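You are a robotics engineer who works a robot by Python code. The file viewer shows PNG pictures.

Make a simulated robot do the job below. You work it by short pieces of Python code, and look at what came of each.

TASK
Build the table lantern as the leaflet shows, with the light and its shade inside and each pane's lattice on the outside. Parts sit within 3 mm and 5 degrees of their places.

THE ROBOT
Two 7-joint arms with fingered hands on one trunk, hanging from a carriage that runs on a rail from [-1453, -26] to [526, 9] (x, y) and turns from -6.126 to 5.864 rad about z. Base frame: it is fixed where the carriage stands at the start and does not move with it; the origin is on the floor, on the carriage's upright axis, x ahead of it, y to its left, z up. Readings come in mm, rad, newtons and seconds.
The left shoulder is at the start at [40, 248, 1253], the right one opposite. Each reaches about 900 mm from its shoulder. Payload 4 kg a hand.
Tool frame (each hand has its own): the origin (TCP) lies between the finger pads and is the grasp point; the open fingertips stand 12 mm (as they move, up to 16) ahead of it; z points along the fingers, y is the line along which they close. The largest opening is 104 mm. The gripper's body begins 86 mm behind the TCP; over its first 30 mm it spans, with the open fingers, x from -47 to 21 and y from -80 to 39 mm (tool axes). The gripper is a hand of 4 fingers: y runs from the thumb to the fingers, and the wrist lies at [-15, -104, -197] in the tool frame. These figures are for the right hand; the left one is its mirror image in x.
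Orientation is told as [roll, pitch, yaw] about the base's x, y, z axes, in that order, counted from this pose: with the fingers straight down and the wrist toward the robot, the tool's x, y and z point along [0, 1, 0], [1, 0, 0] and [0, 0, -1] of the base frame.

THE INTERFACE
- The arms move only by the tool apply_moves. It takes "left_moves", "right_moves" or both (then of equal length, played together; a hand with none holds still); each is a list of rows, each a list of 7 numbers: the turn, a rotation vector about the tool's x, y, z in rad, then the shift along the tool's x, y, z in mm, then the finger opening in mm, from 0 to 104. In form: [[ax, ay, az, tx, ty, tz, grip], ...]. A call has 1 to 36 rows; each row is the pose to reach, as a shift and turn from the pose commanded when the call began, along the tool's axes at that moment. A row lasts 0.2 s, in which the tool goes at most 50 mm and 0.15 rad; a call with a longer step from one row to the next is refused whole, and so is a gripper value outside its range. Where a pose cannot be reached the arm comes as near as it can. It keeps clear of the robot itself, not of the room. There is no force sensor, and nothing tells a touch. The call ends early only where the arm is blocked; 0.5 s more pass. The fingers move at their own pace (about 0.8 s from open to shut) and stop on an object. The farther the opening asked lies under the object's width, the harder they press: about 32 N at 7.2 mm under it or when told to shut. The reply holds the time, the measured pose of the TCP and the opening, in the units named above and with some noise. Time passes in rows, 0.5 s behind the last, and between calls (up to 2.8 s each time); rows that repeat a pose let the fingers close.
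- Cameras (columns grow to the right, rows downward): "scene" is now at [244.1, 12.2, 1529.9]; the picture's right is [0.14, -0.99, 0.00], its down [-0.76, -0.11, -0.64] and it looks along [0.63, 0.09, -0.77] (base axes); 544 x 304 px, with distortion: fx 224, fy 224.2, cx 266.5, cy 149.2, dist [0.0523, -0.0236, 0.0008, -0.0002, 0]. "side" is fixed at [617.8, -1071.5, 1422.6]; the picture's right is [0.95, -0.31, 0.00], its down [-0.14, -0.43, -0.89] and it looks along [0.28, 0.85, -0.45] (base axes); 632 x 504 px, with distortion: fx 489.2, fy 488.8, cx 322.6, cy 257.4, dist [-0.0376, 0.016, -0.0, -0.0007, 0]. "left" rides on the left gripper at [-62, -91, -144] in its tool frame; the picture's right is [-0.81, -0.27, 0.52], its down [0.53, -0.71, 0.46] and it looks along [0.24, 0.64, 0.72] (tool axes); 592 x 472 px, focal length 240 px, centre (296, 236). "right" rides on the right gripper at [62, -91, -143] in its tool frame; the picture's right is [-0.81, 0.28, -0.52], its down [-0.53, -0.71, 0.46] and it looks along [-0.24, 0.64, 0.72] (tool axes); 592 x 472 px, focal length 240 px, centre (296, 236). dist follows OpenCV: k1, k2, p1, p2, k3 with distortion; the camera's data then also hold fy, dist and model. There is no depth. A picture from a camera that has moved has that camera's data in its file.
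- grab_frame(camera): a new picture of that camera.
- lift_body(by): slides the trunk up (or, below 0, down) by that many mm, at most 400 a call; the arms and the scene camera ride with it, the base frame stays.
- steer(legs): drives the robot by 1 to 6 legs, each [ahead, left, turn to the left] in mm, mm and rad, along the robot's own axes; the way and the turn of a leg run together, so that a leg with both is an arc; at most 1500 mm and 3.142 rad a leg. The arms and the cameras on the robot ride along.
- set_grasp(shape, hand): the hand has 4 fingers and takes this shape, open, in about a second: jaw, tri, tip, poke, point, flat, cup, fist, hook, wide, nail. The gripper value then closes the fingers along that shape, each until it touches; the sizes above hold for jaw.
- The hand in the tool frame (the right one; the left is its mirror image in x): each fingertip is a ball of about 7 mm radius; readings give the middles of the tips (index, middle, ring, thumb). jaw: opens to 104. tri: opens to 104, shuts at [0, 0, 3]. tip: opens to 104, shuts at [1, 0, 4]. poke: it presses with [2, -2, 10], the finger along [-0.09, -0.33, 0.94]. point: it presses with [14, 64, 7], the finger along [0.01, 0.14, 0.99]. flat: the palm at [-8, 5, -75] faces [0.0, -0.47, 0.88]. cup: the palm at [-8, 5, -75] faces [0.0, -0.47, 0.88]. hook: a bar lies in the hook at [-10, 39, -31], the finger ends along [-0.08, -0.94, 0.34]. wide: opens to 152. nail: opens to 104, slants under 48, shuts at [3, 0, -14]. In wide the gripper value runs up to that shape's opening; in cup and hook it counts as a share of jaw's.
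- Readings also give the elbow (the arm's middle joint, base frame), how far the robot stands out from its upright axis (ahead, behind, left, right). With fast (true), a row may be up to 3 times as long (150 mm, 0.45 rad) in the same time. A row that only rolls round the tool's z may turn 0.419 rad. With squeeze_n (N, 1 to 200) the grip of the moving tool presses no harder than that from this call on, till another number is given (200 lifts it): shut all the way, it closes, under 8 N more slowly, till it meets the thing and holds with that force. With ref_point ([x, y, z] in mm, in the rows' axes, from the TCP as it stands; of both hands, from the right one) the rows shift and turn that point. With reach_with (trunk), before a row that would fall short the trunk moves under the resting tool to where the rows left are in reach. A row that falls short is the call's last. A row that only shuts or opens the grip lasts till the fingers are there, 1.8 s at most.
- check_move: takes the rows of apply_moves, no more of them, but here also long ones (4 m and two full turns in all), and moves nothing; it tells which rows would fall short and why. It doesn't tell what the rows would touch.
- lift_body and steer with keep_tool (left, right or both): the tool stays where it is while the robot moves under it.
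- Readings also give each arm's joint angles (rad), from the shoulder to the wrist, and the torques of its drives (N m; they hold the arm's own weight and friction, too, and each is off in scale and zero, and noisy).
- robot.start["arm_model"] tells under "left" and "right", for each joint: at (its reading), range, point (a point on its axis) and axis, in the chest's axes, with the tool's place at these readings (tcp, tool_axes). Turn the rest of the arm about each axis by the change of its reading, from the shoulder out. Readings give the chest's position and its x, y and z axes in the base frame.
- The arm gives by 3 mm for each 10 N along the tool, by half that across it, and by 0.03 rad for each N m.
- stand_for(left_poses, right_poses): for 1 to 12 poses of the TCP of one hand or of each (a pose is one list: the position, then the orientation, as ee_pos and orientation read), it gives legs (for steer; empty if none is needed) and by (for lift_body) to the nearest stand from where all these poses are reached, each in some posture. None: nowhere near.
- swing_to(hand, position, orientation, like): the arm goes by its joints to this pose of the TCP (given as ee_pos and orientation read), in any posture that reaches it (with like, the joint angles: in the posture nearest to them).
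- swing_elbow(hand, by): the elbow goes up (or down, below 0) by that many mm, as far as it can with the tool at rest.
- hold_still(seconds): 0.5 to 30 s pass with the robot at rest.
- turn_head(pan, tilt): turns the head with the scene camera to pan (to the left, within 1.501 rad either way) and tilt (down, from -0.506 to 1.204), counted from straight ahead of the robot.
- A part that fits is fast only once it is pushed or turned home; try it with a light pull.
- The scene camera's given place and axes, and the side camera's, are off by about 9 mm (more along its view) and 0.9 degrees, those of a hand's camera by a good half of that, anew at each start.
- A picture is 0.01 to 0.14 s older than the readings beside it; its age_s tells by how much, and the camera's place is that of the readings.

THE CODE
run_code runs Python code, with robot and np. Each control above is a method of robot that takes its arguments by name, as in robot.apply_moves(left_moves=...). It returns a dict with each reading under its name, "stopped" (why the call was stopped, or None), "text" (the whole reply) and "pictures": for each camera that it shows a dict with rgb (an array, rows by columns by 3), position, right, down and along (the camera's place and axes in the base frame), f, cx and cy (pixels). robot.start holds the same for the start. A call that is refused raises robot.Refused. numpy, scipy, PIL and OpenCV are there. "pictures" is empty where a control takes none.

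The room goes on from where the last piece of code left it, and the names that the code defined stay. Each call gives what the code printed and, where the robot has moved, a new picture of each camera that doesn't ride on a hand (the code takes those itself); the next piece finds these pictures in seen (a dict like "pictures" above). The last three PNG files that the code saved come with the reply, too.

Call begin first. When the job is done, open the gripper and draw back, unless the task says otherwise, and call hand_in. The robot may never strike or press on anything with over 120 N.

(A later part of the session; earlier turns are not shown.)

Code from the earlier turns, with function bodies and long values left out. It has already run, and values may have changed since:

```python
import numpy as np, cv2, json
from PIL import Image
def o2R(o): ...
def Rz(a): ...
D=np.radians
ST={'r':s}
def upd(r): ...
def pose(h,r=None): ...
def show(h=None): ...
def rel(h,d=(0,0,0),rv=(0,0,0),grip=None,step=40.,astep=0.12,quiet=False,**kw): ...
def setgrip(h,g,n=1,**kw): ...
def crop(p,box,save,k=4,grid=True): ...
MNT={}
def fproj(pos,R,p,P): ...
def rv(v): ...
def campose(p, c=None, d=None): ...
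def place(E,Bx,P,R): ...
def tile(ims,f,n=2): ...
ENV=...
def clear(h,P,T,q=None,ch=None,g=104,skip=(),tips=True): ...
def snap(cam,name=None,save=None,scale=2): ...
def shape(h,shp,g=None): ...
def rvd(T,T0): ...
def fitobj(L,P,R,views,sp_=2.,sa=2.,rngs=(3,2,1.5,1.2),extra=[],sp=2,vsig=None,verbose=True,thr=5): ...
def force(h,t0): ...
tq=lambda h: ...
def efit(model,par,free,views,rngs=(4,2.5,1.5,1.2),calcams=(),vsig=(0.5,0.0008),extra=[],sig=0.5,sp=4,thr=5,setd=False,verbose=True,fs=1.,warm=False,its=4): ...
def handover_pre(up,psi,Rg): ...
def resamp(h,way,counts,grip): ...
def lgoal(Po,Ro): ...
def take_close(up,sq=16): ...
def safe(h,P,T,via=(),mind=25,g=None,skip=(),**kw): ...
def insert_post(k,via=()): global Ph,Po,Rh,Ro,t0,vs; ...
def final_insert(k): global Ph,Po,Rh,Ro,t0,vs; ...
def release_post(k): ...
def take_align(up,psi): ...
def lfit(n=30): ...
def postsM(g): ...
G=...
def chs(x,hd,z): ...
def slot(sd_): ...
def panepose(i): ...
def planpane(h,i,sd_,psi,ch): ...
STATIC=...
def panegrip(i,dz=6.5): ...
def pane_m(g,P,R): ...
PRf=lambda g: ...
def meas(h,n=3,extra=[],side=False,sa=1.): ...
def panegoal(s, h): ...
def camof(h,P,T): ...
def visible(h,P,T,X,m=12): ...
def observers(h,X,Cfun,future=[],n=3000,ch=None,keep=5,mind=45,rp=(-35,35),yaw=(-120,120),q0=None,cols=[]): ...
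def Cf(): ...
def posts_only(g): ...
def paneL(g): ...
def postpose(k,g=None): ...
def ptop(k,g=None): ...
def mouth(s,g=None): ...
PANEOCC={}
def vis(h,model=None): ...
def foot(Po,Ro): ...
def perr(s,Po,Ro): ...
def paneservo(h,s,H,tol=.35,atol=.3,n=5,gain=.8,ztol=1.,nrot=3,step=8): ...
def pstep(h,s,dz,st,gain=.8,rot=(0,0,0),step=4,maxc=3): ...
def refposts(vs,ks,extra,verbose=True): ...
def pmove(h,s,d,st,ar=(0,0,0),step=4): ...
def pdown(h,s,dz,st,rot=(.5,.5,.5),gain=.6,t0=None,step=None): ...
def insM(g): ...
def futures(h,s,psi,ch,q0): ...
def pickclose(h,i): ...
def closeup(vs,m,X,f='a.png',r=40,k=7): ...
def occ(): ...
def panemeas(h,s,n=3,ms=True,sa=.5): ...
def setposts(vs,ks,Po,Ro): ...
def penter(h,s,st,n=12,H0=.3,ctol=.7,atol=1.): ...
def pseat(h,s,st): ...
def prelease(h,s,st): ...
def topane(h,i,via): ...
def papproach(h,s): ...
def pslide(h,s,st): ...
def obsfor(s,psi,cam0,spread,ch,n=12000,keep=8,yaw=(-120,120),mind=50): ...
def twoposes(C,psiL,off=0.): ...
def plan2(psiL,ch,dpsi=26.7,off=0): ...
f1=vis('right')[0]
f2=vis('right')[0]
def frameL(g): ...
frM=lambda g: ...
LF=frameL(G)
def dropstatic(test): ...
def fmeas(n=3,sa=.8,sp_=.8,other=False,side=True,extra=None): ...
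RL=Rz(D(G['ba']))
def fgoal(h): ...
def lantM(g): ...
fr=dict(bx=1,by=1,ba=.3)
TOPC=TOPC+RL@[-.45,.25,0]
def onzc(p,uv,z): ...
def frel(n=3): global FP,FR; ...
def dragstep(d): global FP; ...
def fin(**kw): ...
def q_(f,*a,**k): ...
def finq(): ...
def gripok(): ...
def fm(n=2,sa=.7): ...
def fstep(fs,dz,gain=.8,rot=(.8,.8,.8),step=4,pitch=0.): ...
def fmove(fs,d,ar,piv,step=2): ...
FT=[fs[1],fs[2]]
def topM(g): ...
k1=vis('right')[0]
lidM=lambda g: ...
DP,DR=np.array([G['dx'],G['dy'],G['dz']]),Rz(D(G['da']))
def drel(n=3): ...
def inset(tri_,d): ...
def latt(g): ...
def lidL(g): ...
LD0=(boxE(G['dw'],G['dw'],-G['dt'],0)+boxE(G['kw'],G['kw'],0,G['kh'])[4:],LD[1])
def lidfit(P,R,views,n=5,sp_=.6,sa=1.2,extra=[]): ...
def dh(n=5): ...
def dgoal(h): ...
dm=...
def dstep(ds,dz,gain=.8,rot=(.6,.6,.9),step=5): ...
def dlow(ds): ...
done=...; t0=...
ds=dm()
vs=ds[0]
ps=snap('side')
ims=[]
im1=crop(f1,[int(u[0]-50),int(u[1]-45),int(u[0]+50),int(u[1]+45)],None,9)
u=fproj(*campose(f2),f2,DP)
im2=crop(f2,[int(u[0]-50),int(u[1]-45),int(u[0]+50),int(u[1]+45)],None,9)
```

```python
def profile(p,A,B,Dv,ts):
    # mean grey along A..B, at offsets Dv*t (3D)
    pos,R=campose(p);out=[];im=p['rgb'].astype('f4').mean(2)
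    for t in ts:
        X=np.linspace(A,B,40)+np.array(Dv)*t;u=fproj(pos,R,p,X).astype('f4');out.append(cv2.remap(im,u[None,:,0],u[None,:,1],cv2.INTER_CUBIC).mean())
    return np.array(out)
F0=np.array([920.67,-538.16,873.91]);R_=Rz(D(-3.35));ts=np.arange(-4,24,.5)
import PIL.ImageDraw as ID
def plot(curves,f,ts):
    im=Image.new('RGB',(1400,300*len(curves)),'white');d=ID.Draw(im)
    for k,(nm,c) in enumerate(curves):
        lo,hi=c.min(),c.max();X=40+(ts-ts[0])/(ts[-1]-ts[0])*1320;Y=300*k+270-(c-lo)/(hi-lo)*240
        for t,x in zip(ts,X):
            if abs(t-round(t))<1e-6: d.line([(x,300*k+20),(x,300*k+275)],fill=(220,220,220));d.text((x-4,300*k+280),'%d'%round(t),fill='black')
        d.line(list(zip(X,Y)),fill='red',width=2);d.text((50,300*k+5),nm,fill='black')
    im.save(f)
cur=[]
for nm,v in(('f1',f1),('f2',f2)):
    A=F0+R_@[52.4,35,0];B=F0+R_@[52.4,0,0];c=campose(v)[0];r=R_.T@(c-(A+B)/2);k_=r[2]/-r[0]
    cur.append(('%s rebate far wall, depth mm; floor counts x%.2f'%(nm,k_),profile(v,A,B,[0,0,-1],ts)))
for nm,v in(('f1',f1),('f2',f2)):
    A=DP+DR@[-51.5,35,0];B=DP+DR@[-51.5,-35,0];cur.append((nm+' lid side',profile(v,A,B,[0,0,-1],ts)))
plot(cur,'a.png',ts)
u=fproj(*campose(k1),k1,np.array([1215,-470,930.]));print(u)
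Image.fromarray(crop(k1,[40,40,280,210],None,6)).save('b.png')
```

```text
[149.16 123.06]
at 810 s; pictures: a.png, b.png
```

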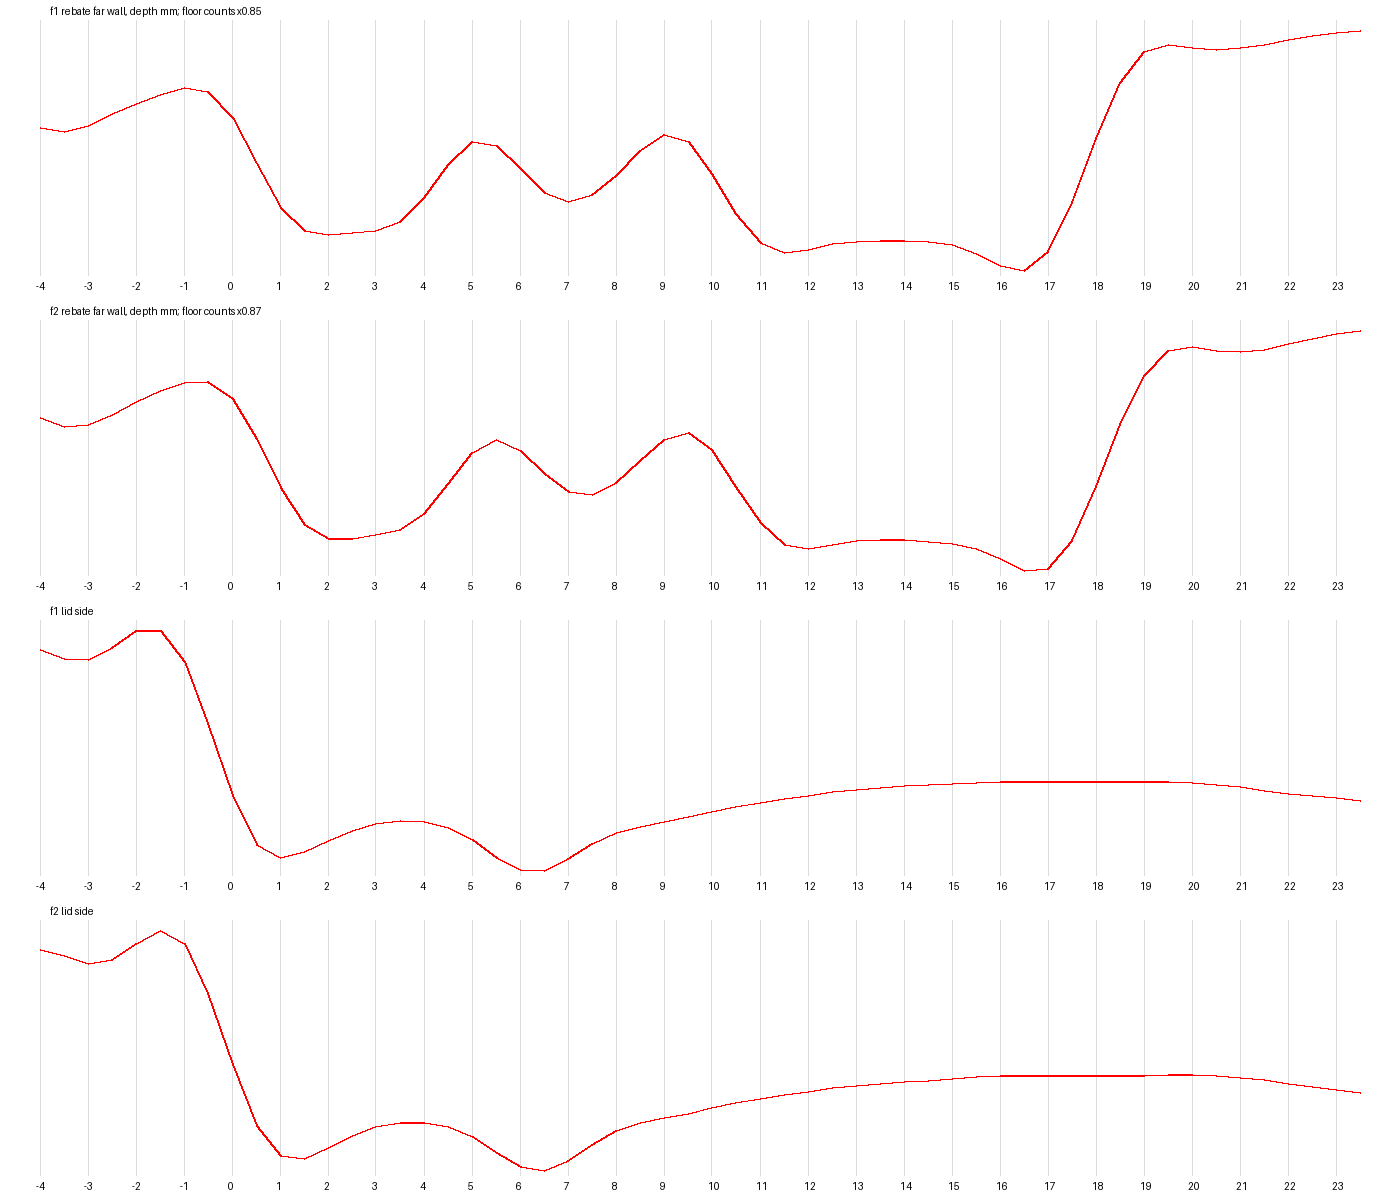

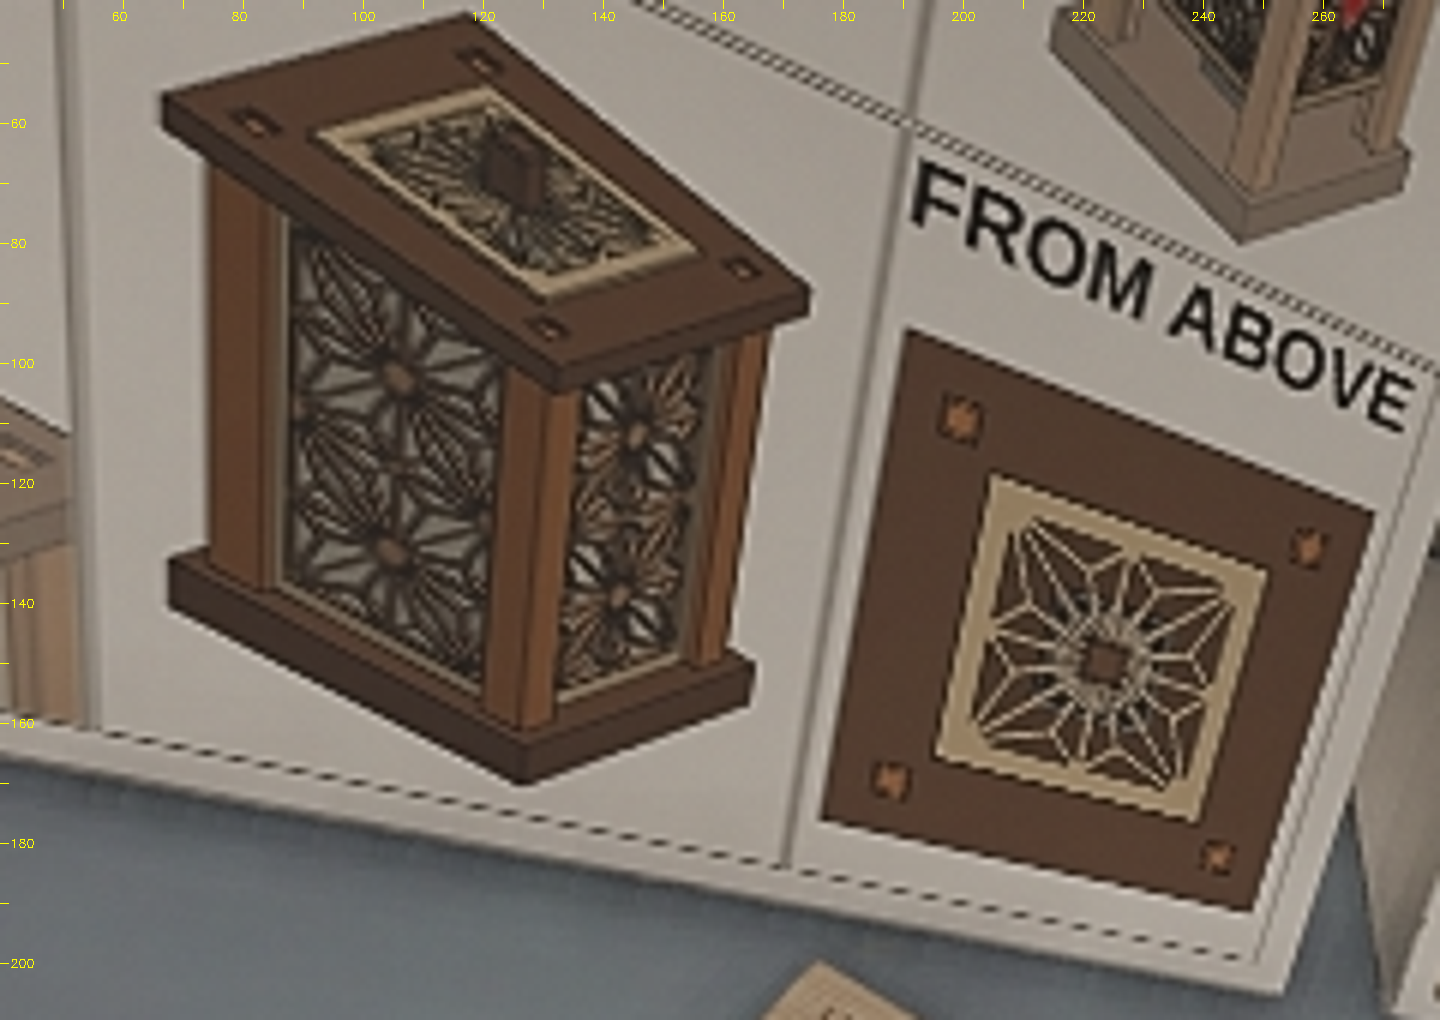

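```python
setgrip('right',22);setgrip('right',36)
rel('right',[0,0,60],step=10);PANEOCC.clear()
LIDP=[ds[1],ds[2]]
def lidS(g): return place(*LD0,*LIDP)
STATIC.append(lidS)
vs=[vis('right')[0],vis('left')[0]]
Po,Ro,sc=lidfit(*LIDP,vs,n=3,extra=topM(G)[1]);LIDP[:]=[Po,Ro]
print('lid vs frame',FT[1].T@(Po-FT[0]),np.degrees(FT[1].T@rvd(Ro,FT[1])),sc)
ENV['lid']=(Po+[0,0,12],Ro,np.array([12,12,12.]))
Tv=o2R(D([-23,33,10]));Pv=TOPC+[0,0,250]-Tv@MNT['right'][0]
safe('right',Pv,Tv,via=[(pose('right')[0]+[0,-20,25],None)],mind=25)
p,Pt,Tt=vis('right')
Po,Ro,sc=lidfit(*LIDP,[p,vs[1]],n=3,extra=topM(G)[1]);print('lid vs frame',FT[1].T@(Po-FT[0]),np.degrees(FT[1].T@rvd(Ro,FT[1])),sc)
Image.fromarray(crop(p,[0,0,330,330],None,4)).save('a.png')
```

```text
right open 21.7 tips [[0.8, 16.2, 4.0], [-8.3, -1.6, -59.3], [-24.9, -3.8, -65.2], [0.0, -17.9, 2.1]]
right open 38.8 tips [[-0.2, 25.2, 4.7], [-7.7, -4.5, -47.2], [-25.8, -6.8, -56.1], [-0.2, -30.8, 2.8]]
right at [ 945.5 -275.3 1184.5] err [-0.4  0.1  2.2] [-0.13  0.01 -0.12] open 35.4 t 814.4
  WARN locate right [0.23116111760103736] [455] [1.4  0.74 0.08]
lid vs frame [-0.37  0.13  3.09] [0.09 0.03 0.04] [28.6 28.2]
right at [ 982.2 -385.7 1204.8] err [ 0.79  2.6  -0.01] [ 0.05 -0.11  0.24] open 35.4 t 816.4
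lid vs frame [-0.4   0.16  3.05] [ 0.07  0.01 -0.01] [29.5 28.2]
at 816 s; pictures: scene, side, a.png
```

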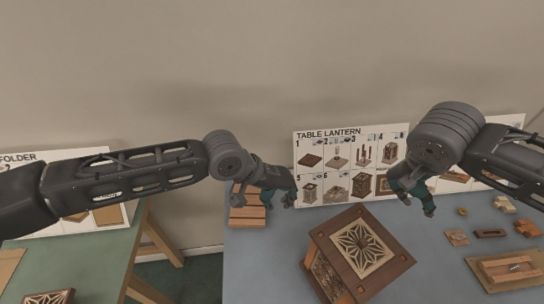

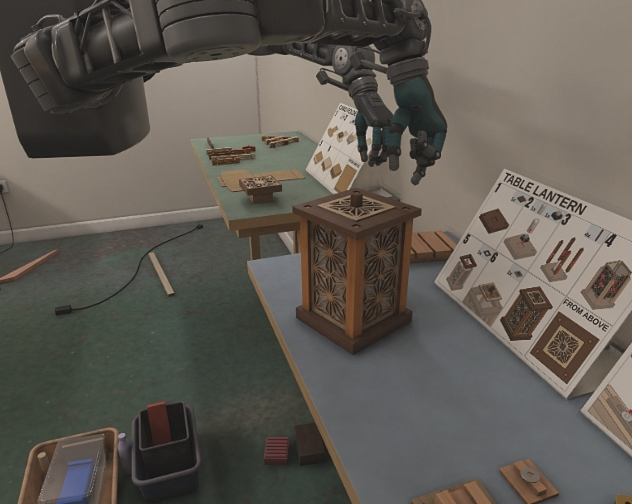

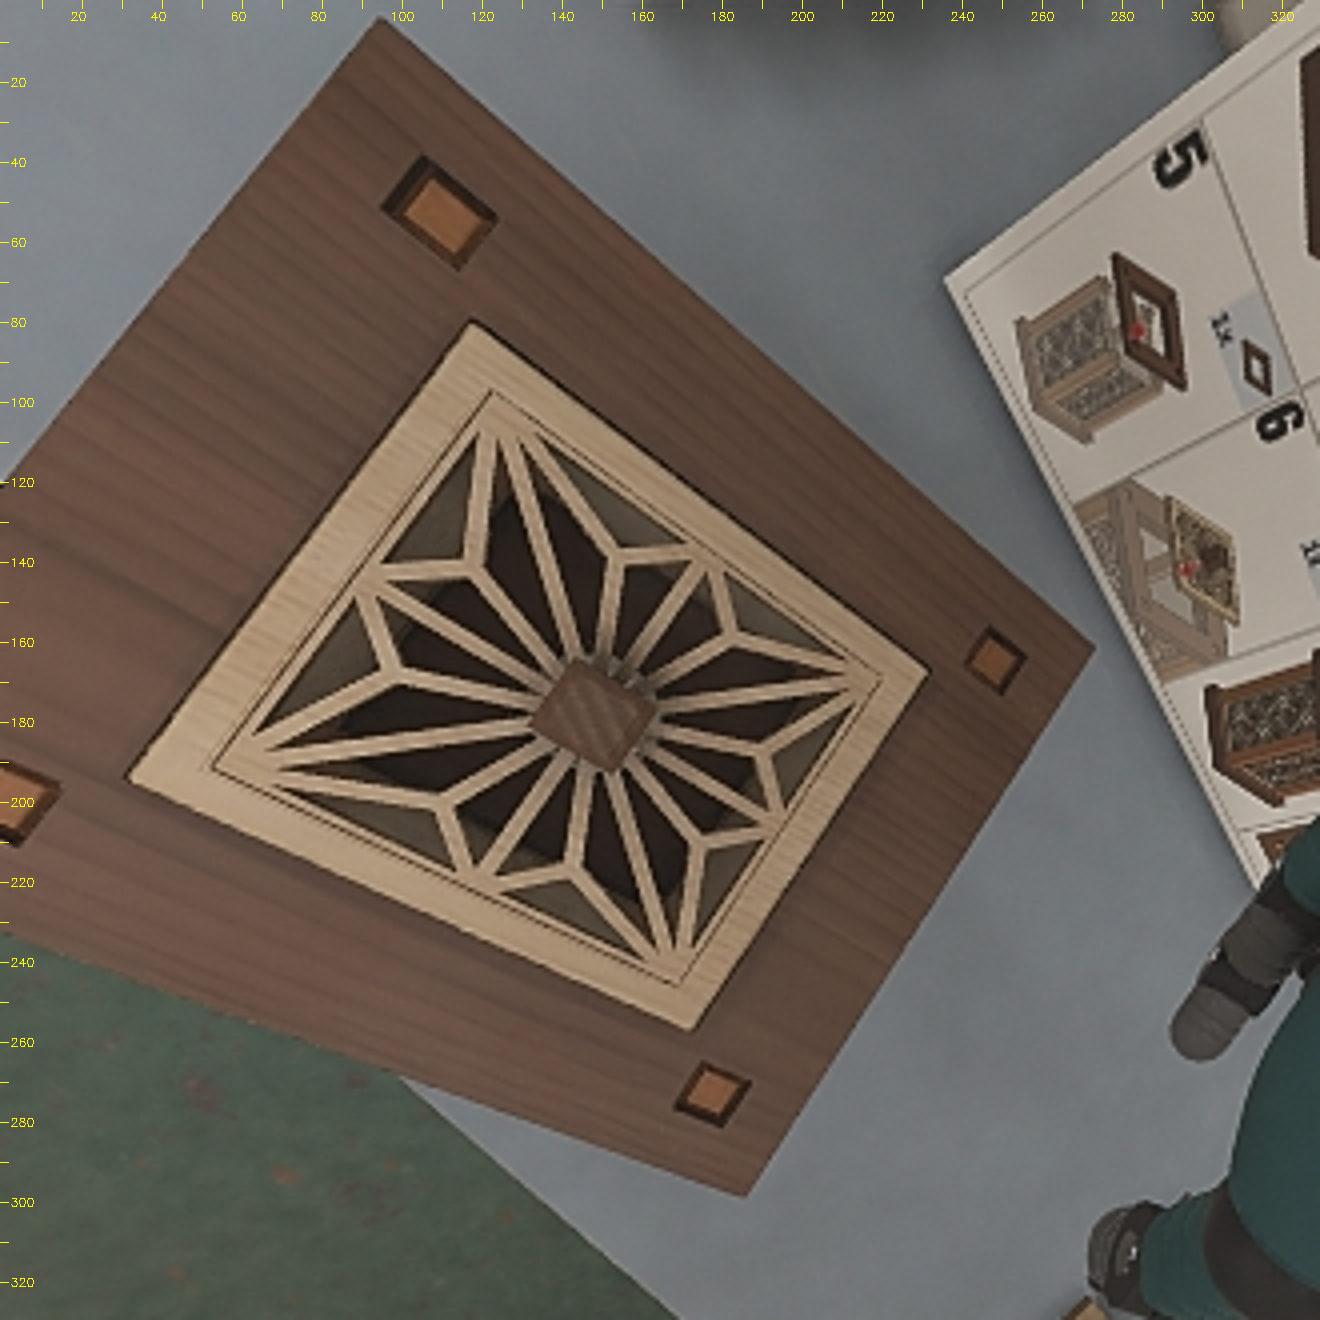

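```python
safe('right',[900,-600,1200],o2R(D([0,0,20])),via=[([990,-480,1230],None)],mind=30)
safe('left',[1000,80,1200],o2R(D([0,0,-55])),mind=30)
shape('right','jaw');shape('left','jaw');upd(robot.hold_still(seconds=2));show()
for h in('left','right'): print(clear(h,*pose(h),ST['r'][h+'_joint angles'],None,104))
vs=[vis('right')[0],vis('left')[0],snap('side')]
g,inf=efit(lantM,dict(G),fr,vs,rngs=(3,2,1.5,1.2),extra=insM(G)[1]+topM(G)[1],sp=3,vsig=(1.2,.003),verbose=False)
print('base moved',round(g['bx']-G['bx'],2),round(g['by']-G['by'],2),'post tops',[(RL.T@(ptop(k,g)-[g['bx'],g['by'],0]))[:2].round(1).tolist() for k in(1,2,3,4)])
Po,Ro=fitobj(LF,*FT,vs,sp_=1,sa=.5,extra=occ()+lidS(G)[1],verbose=False);print('frame',RL.T@(Po-[g['bx'],g['by'],TOPC[2]+13.1]),np.degrees(RL.T@rvd(Ro,RL)))
s0=robot.start['pictures']['side']['rgb']
Image.fromarray(np.hstack([cv2.resize(np.array(s0),None,fx=1.5,fy=1.5),cv2.resize(vs[2]['rgb'],None,fx=1.5,fy=1.5)])).save('a.png')
Image.fromarray(np.hstack([cv2.resize(v['rgb'],None,fx=1.6,fy=1.6) for v in vs[:2]])).save('b.png')
```

```text
right at [ 900.1 -596.2 1201.4] err [-0.1 -3.8 -1.4] [ 0.27  0.1  -0.17] open 35.4 t 818.6
left at [ 999.    78.4 1201.5] err [ 1.   1.6 -1.5] [ 0.41  0.22 -0.17] open 19.2 t 820.1
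left [999.9, 78.2, 1199.6] [ -0.11  -0.11 -55.  ] open 95.5 q [1.929, 1.133, -1.859, 2.176, 1.524, -0.895, 0.325] elb [799.5, 491.2, 1409.6]
right [899.6, -596.4, 1201.1] [-0.29  0.17 20.17] open 98.7 q [1.829, 1.566, -1.735, 1.623, 1.892, -1.1, -0.55] elb [464.4, -567.6, 1365.9]
t 824.4 robot [505.9, 7.6, -0.192] chest [504.5, 9.0, 1360.9]
(149.3, 'rack', 'hand2')
(202.0, 'top', 'hand0')
base moved 0.4 -0.12 post tops [[64.1, 64.7], [64.2, -63.7], [-64.0, -63.5], [-63.8, 64.8]]
frame [0.42 0.4  0.6 ] [-0.   -0.03  0.01]
at 828 s; pictures: scene, side, a.png, b.png
```

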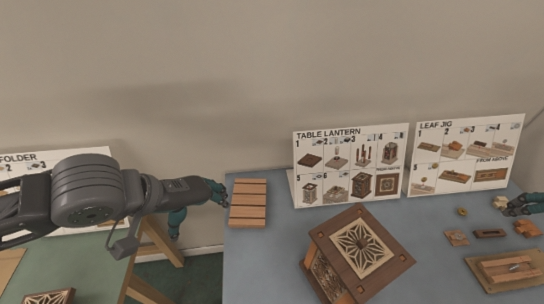

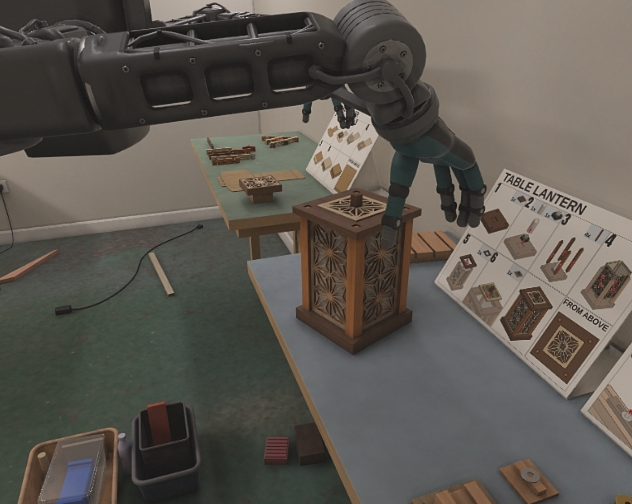

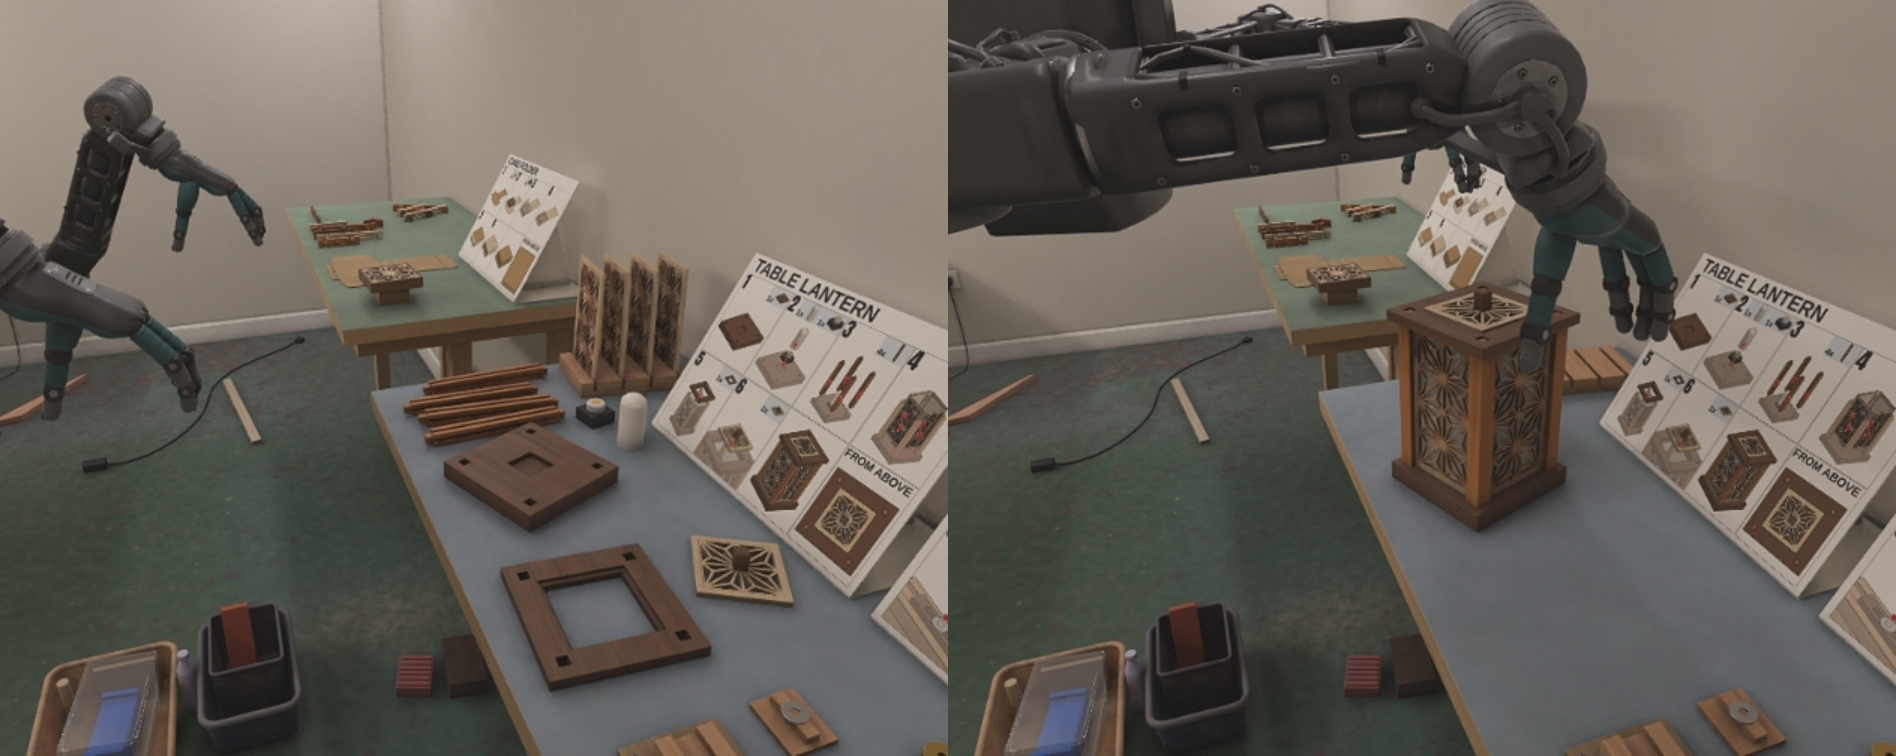

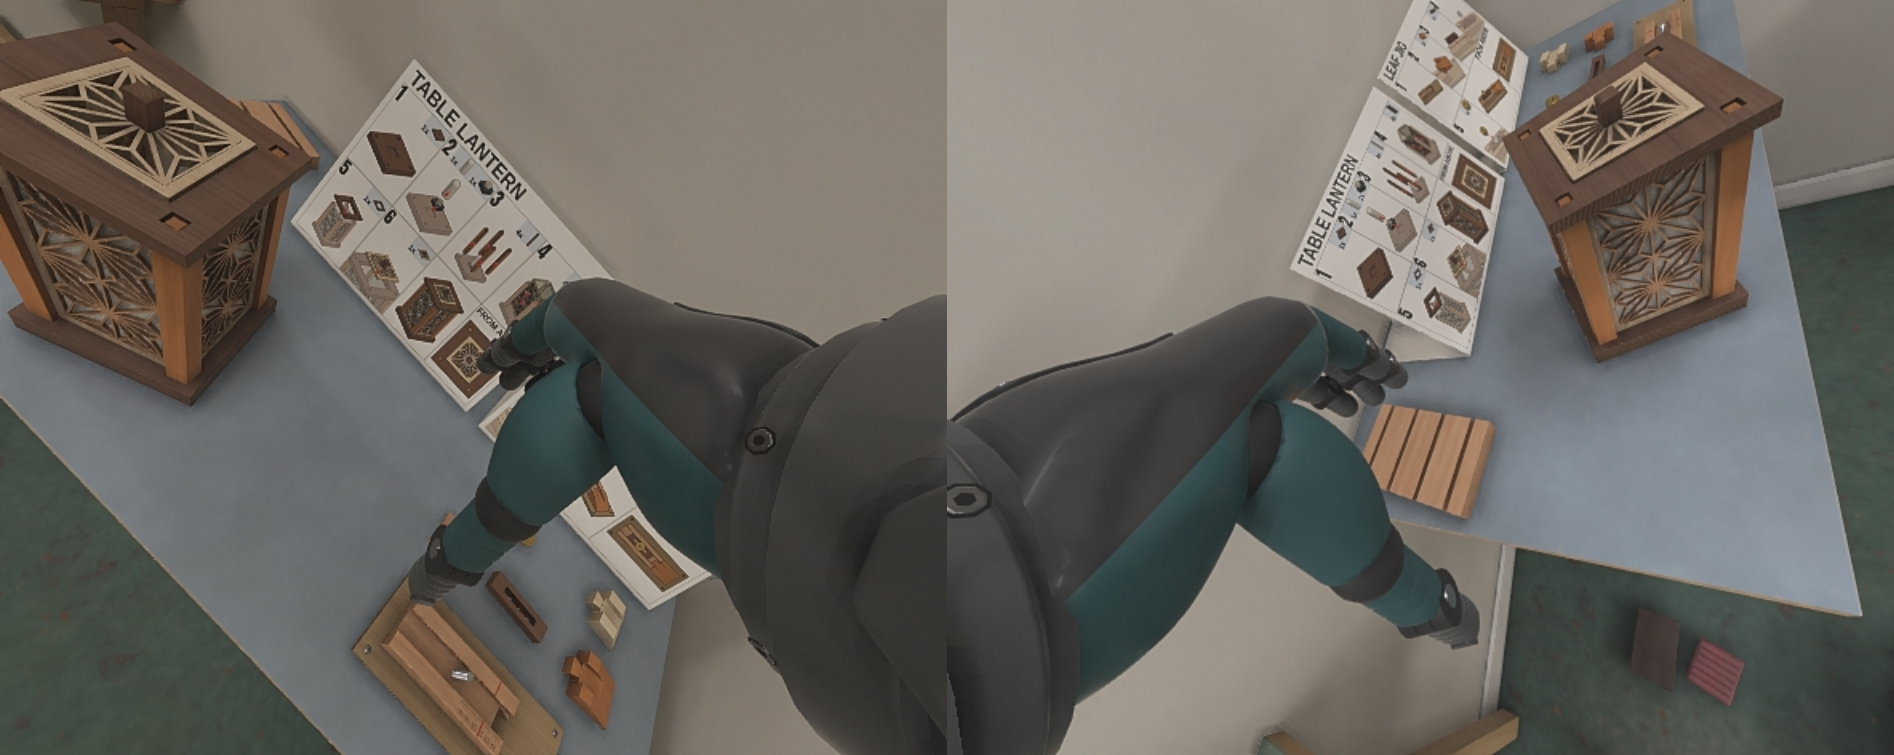

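Request:
hand_in()

```text
Handed in.
```

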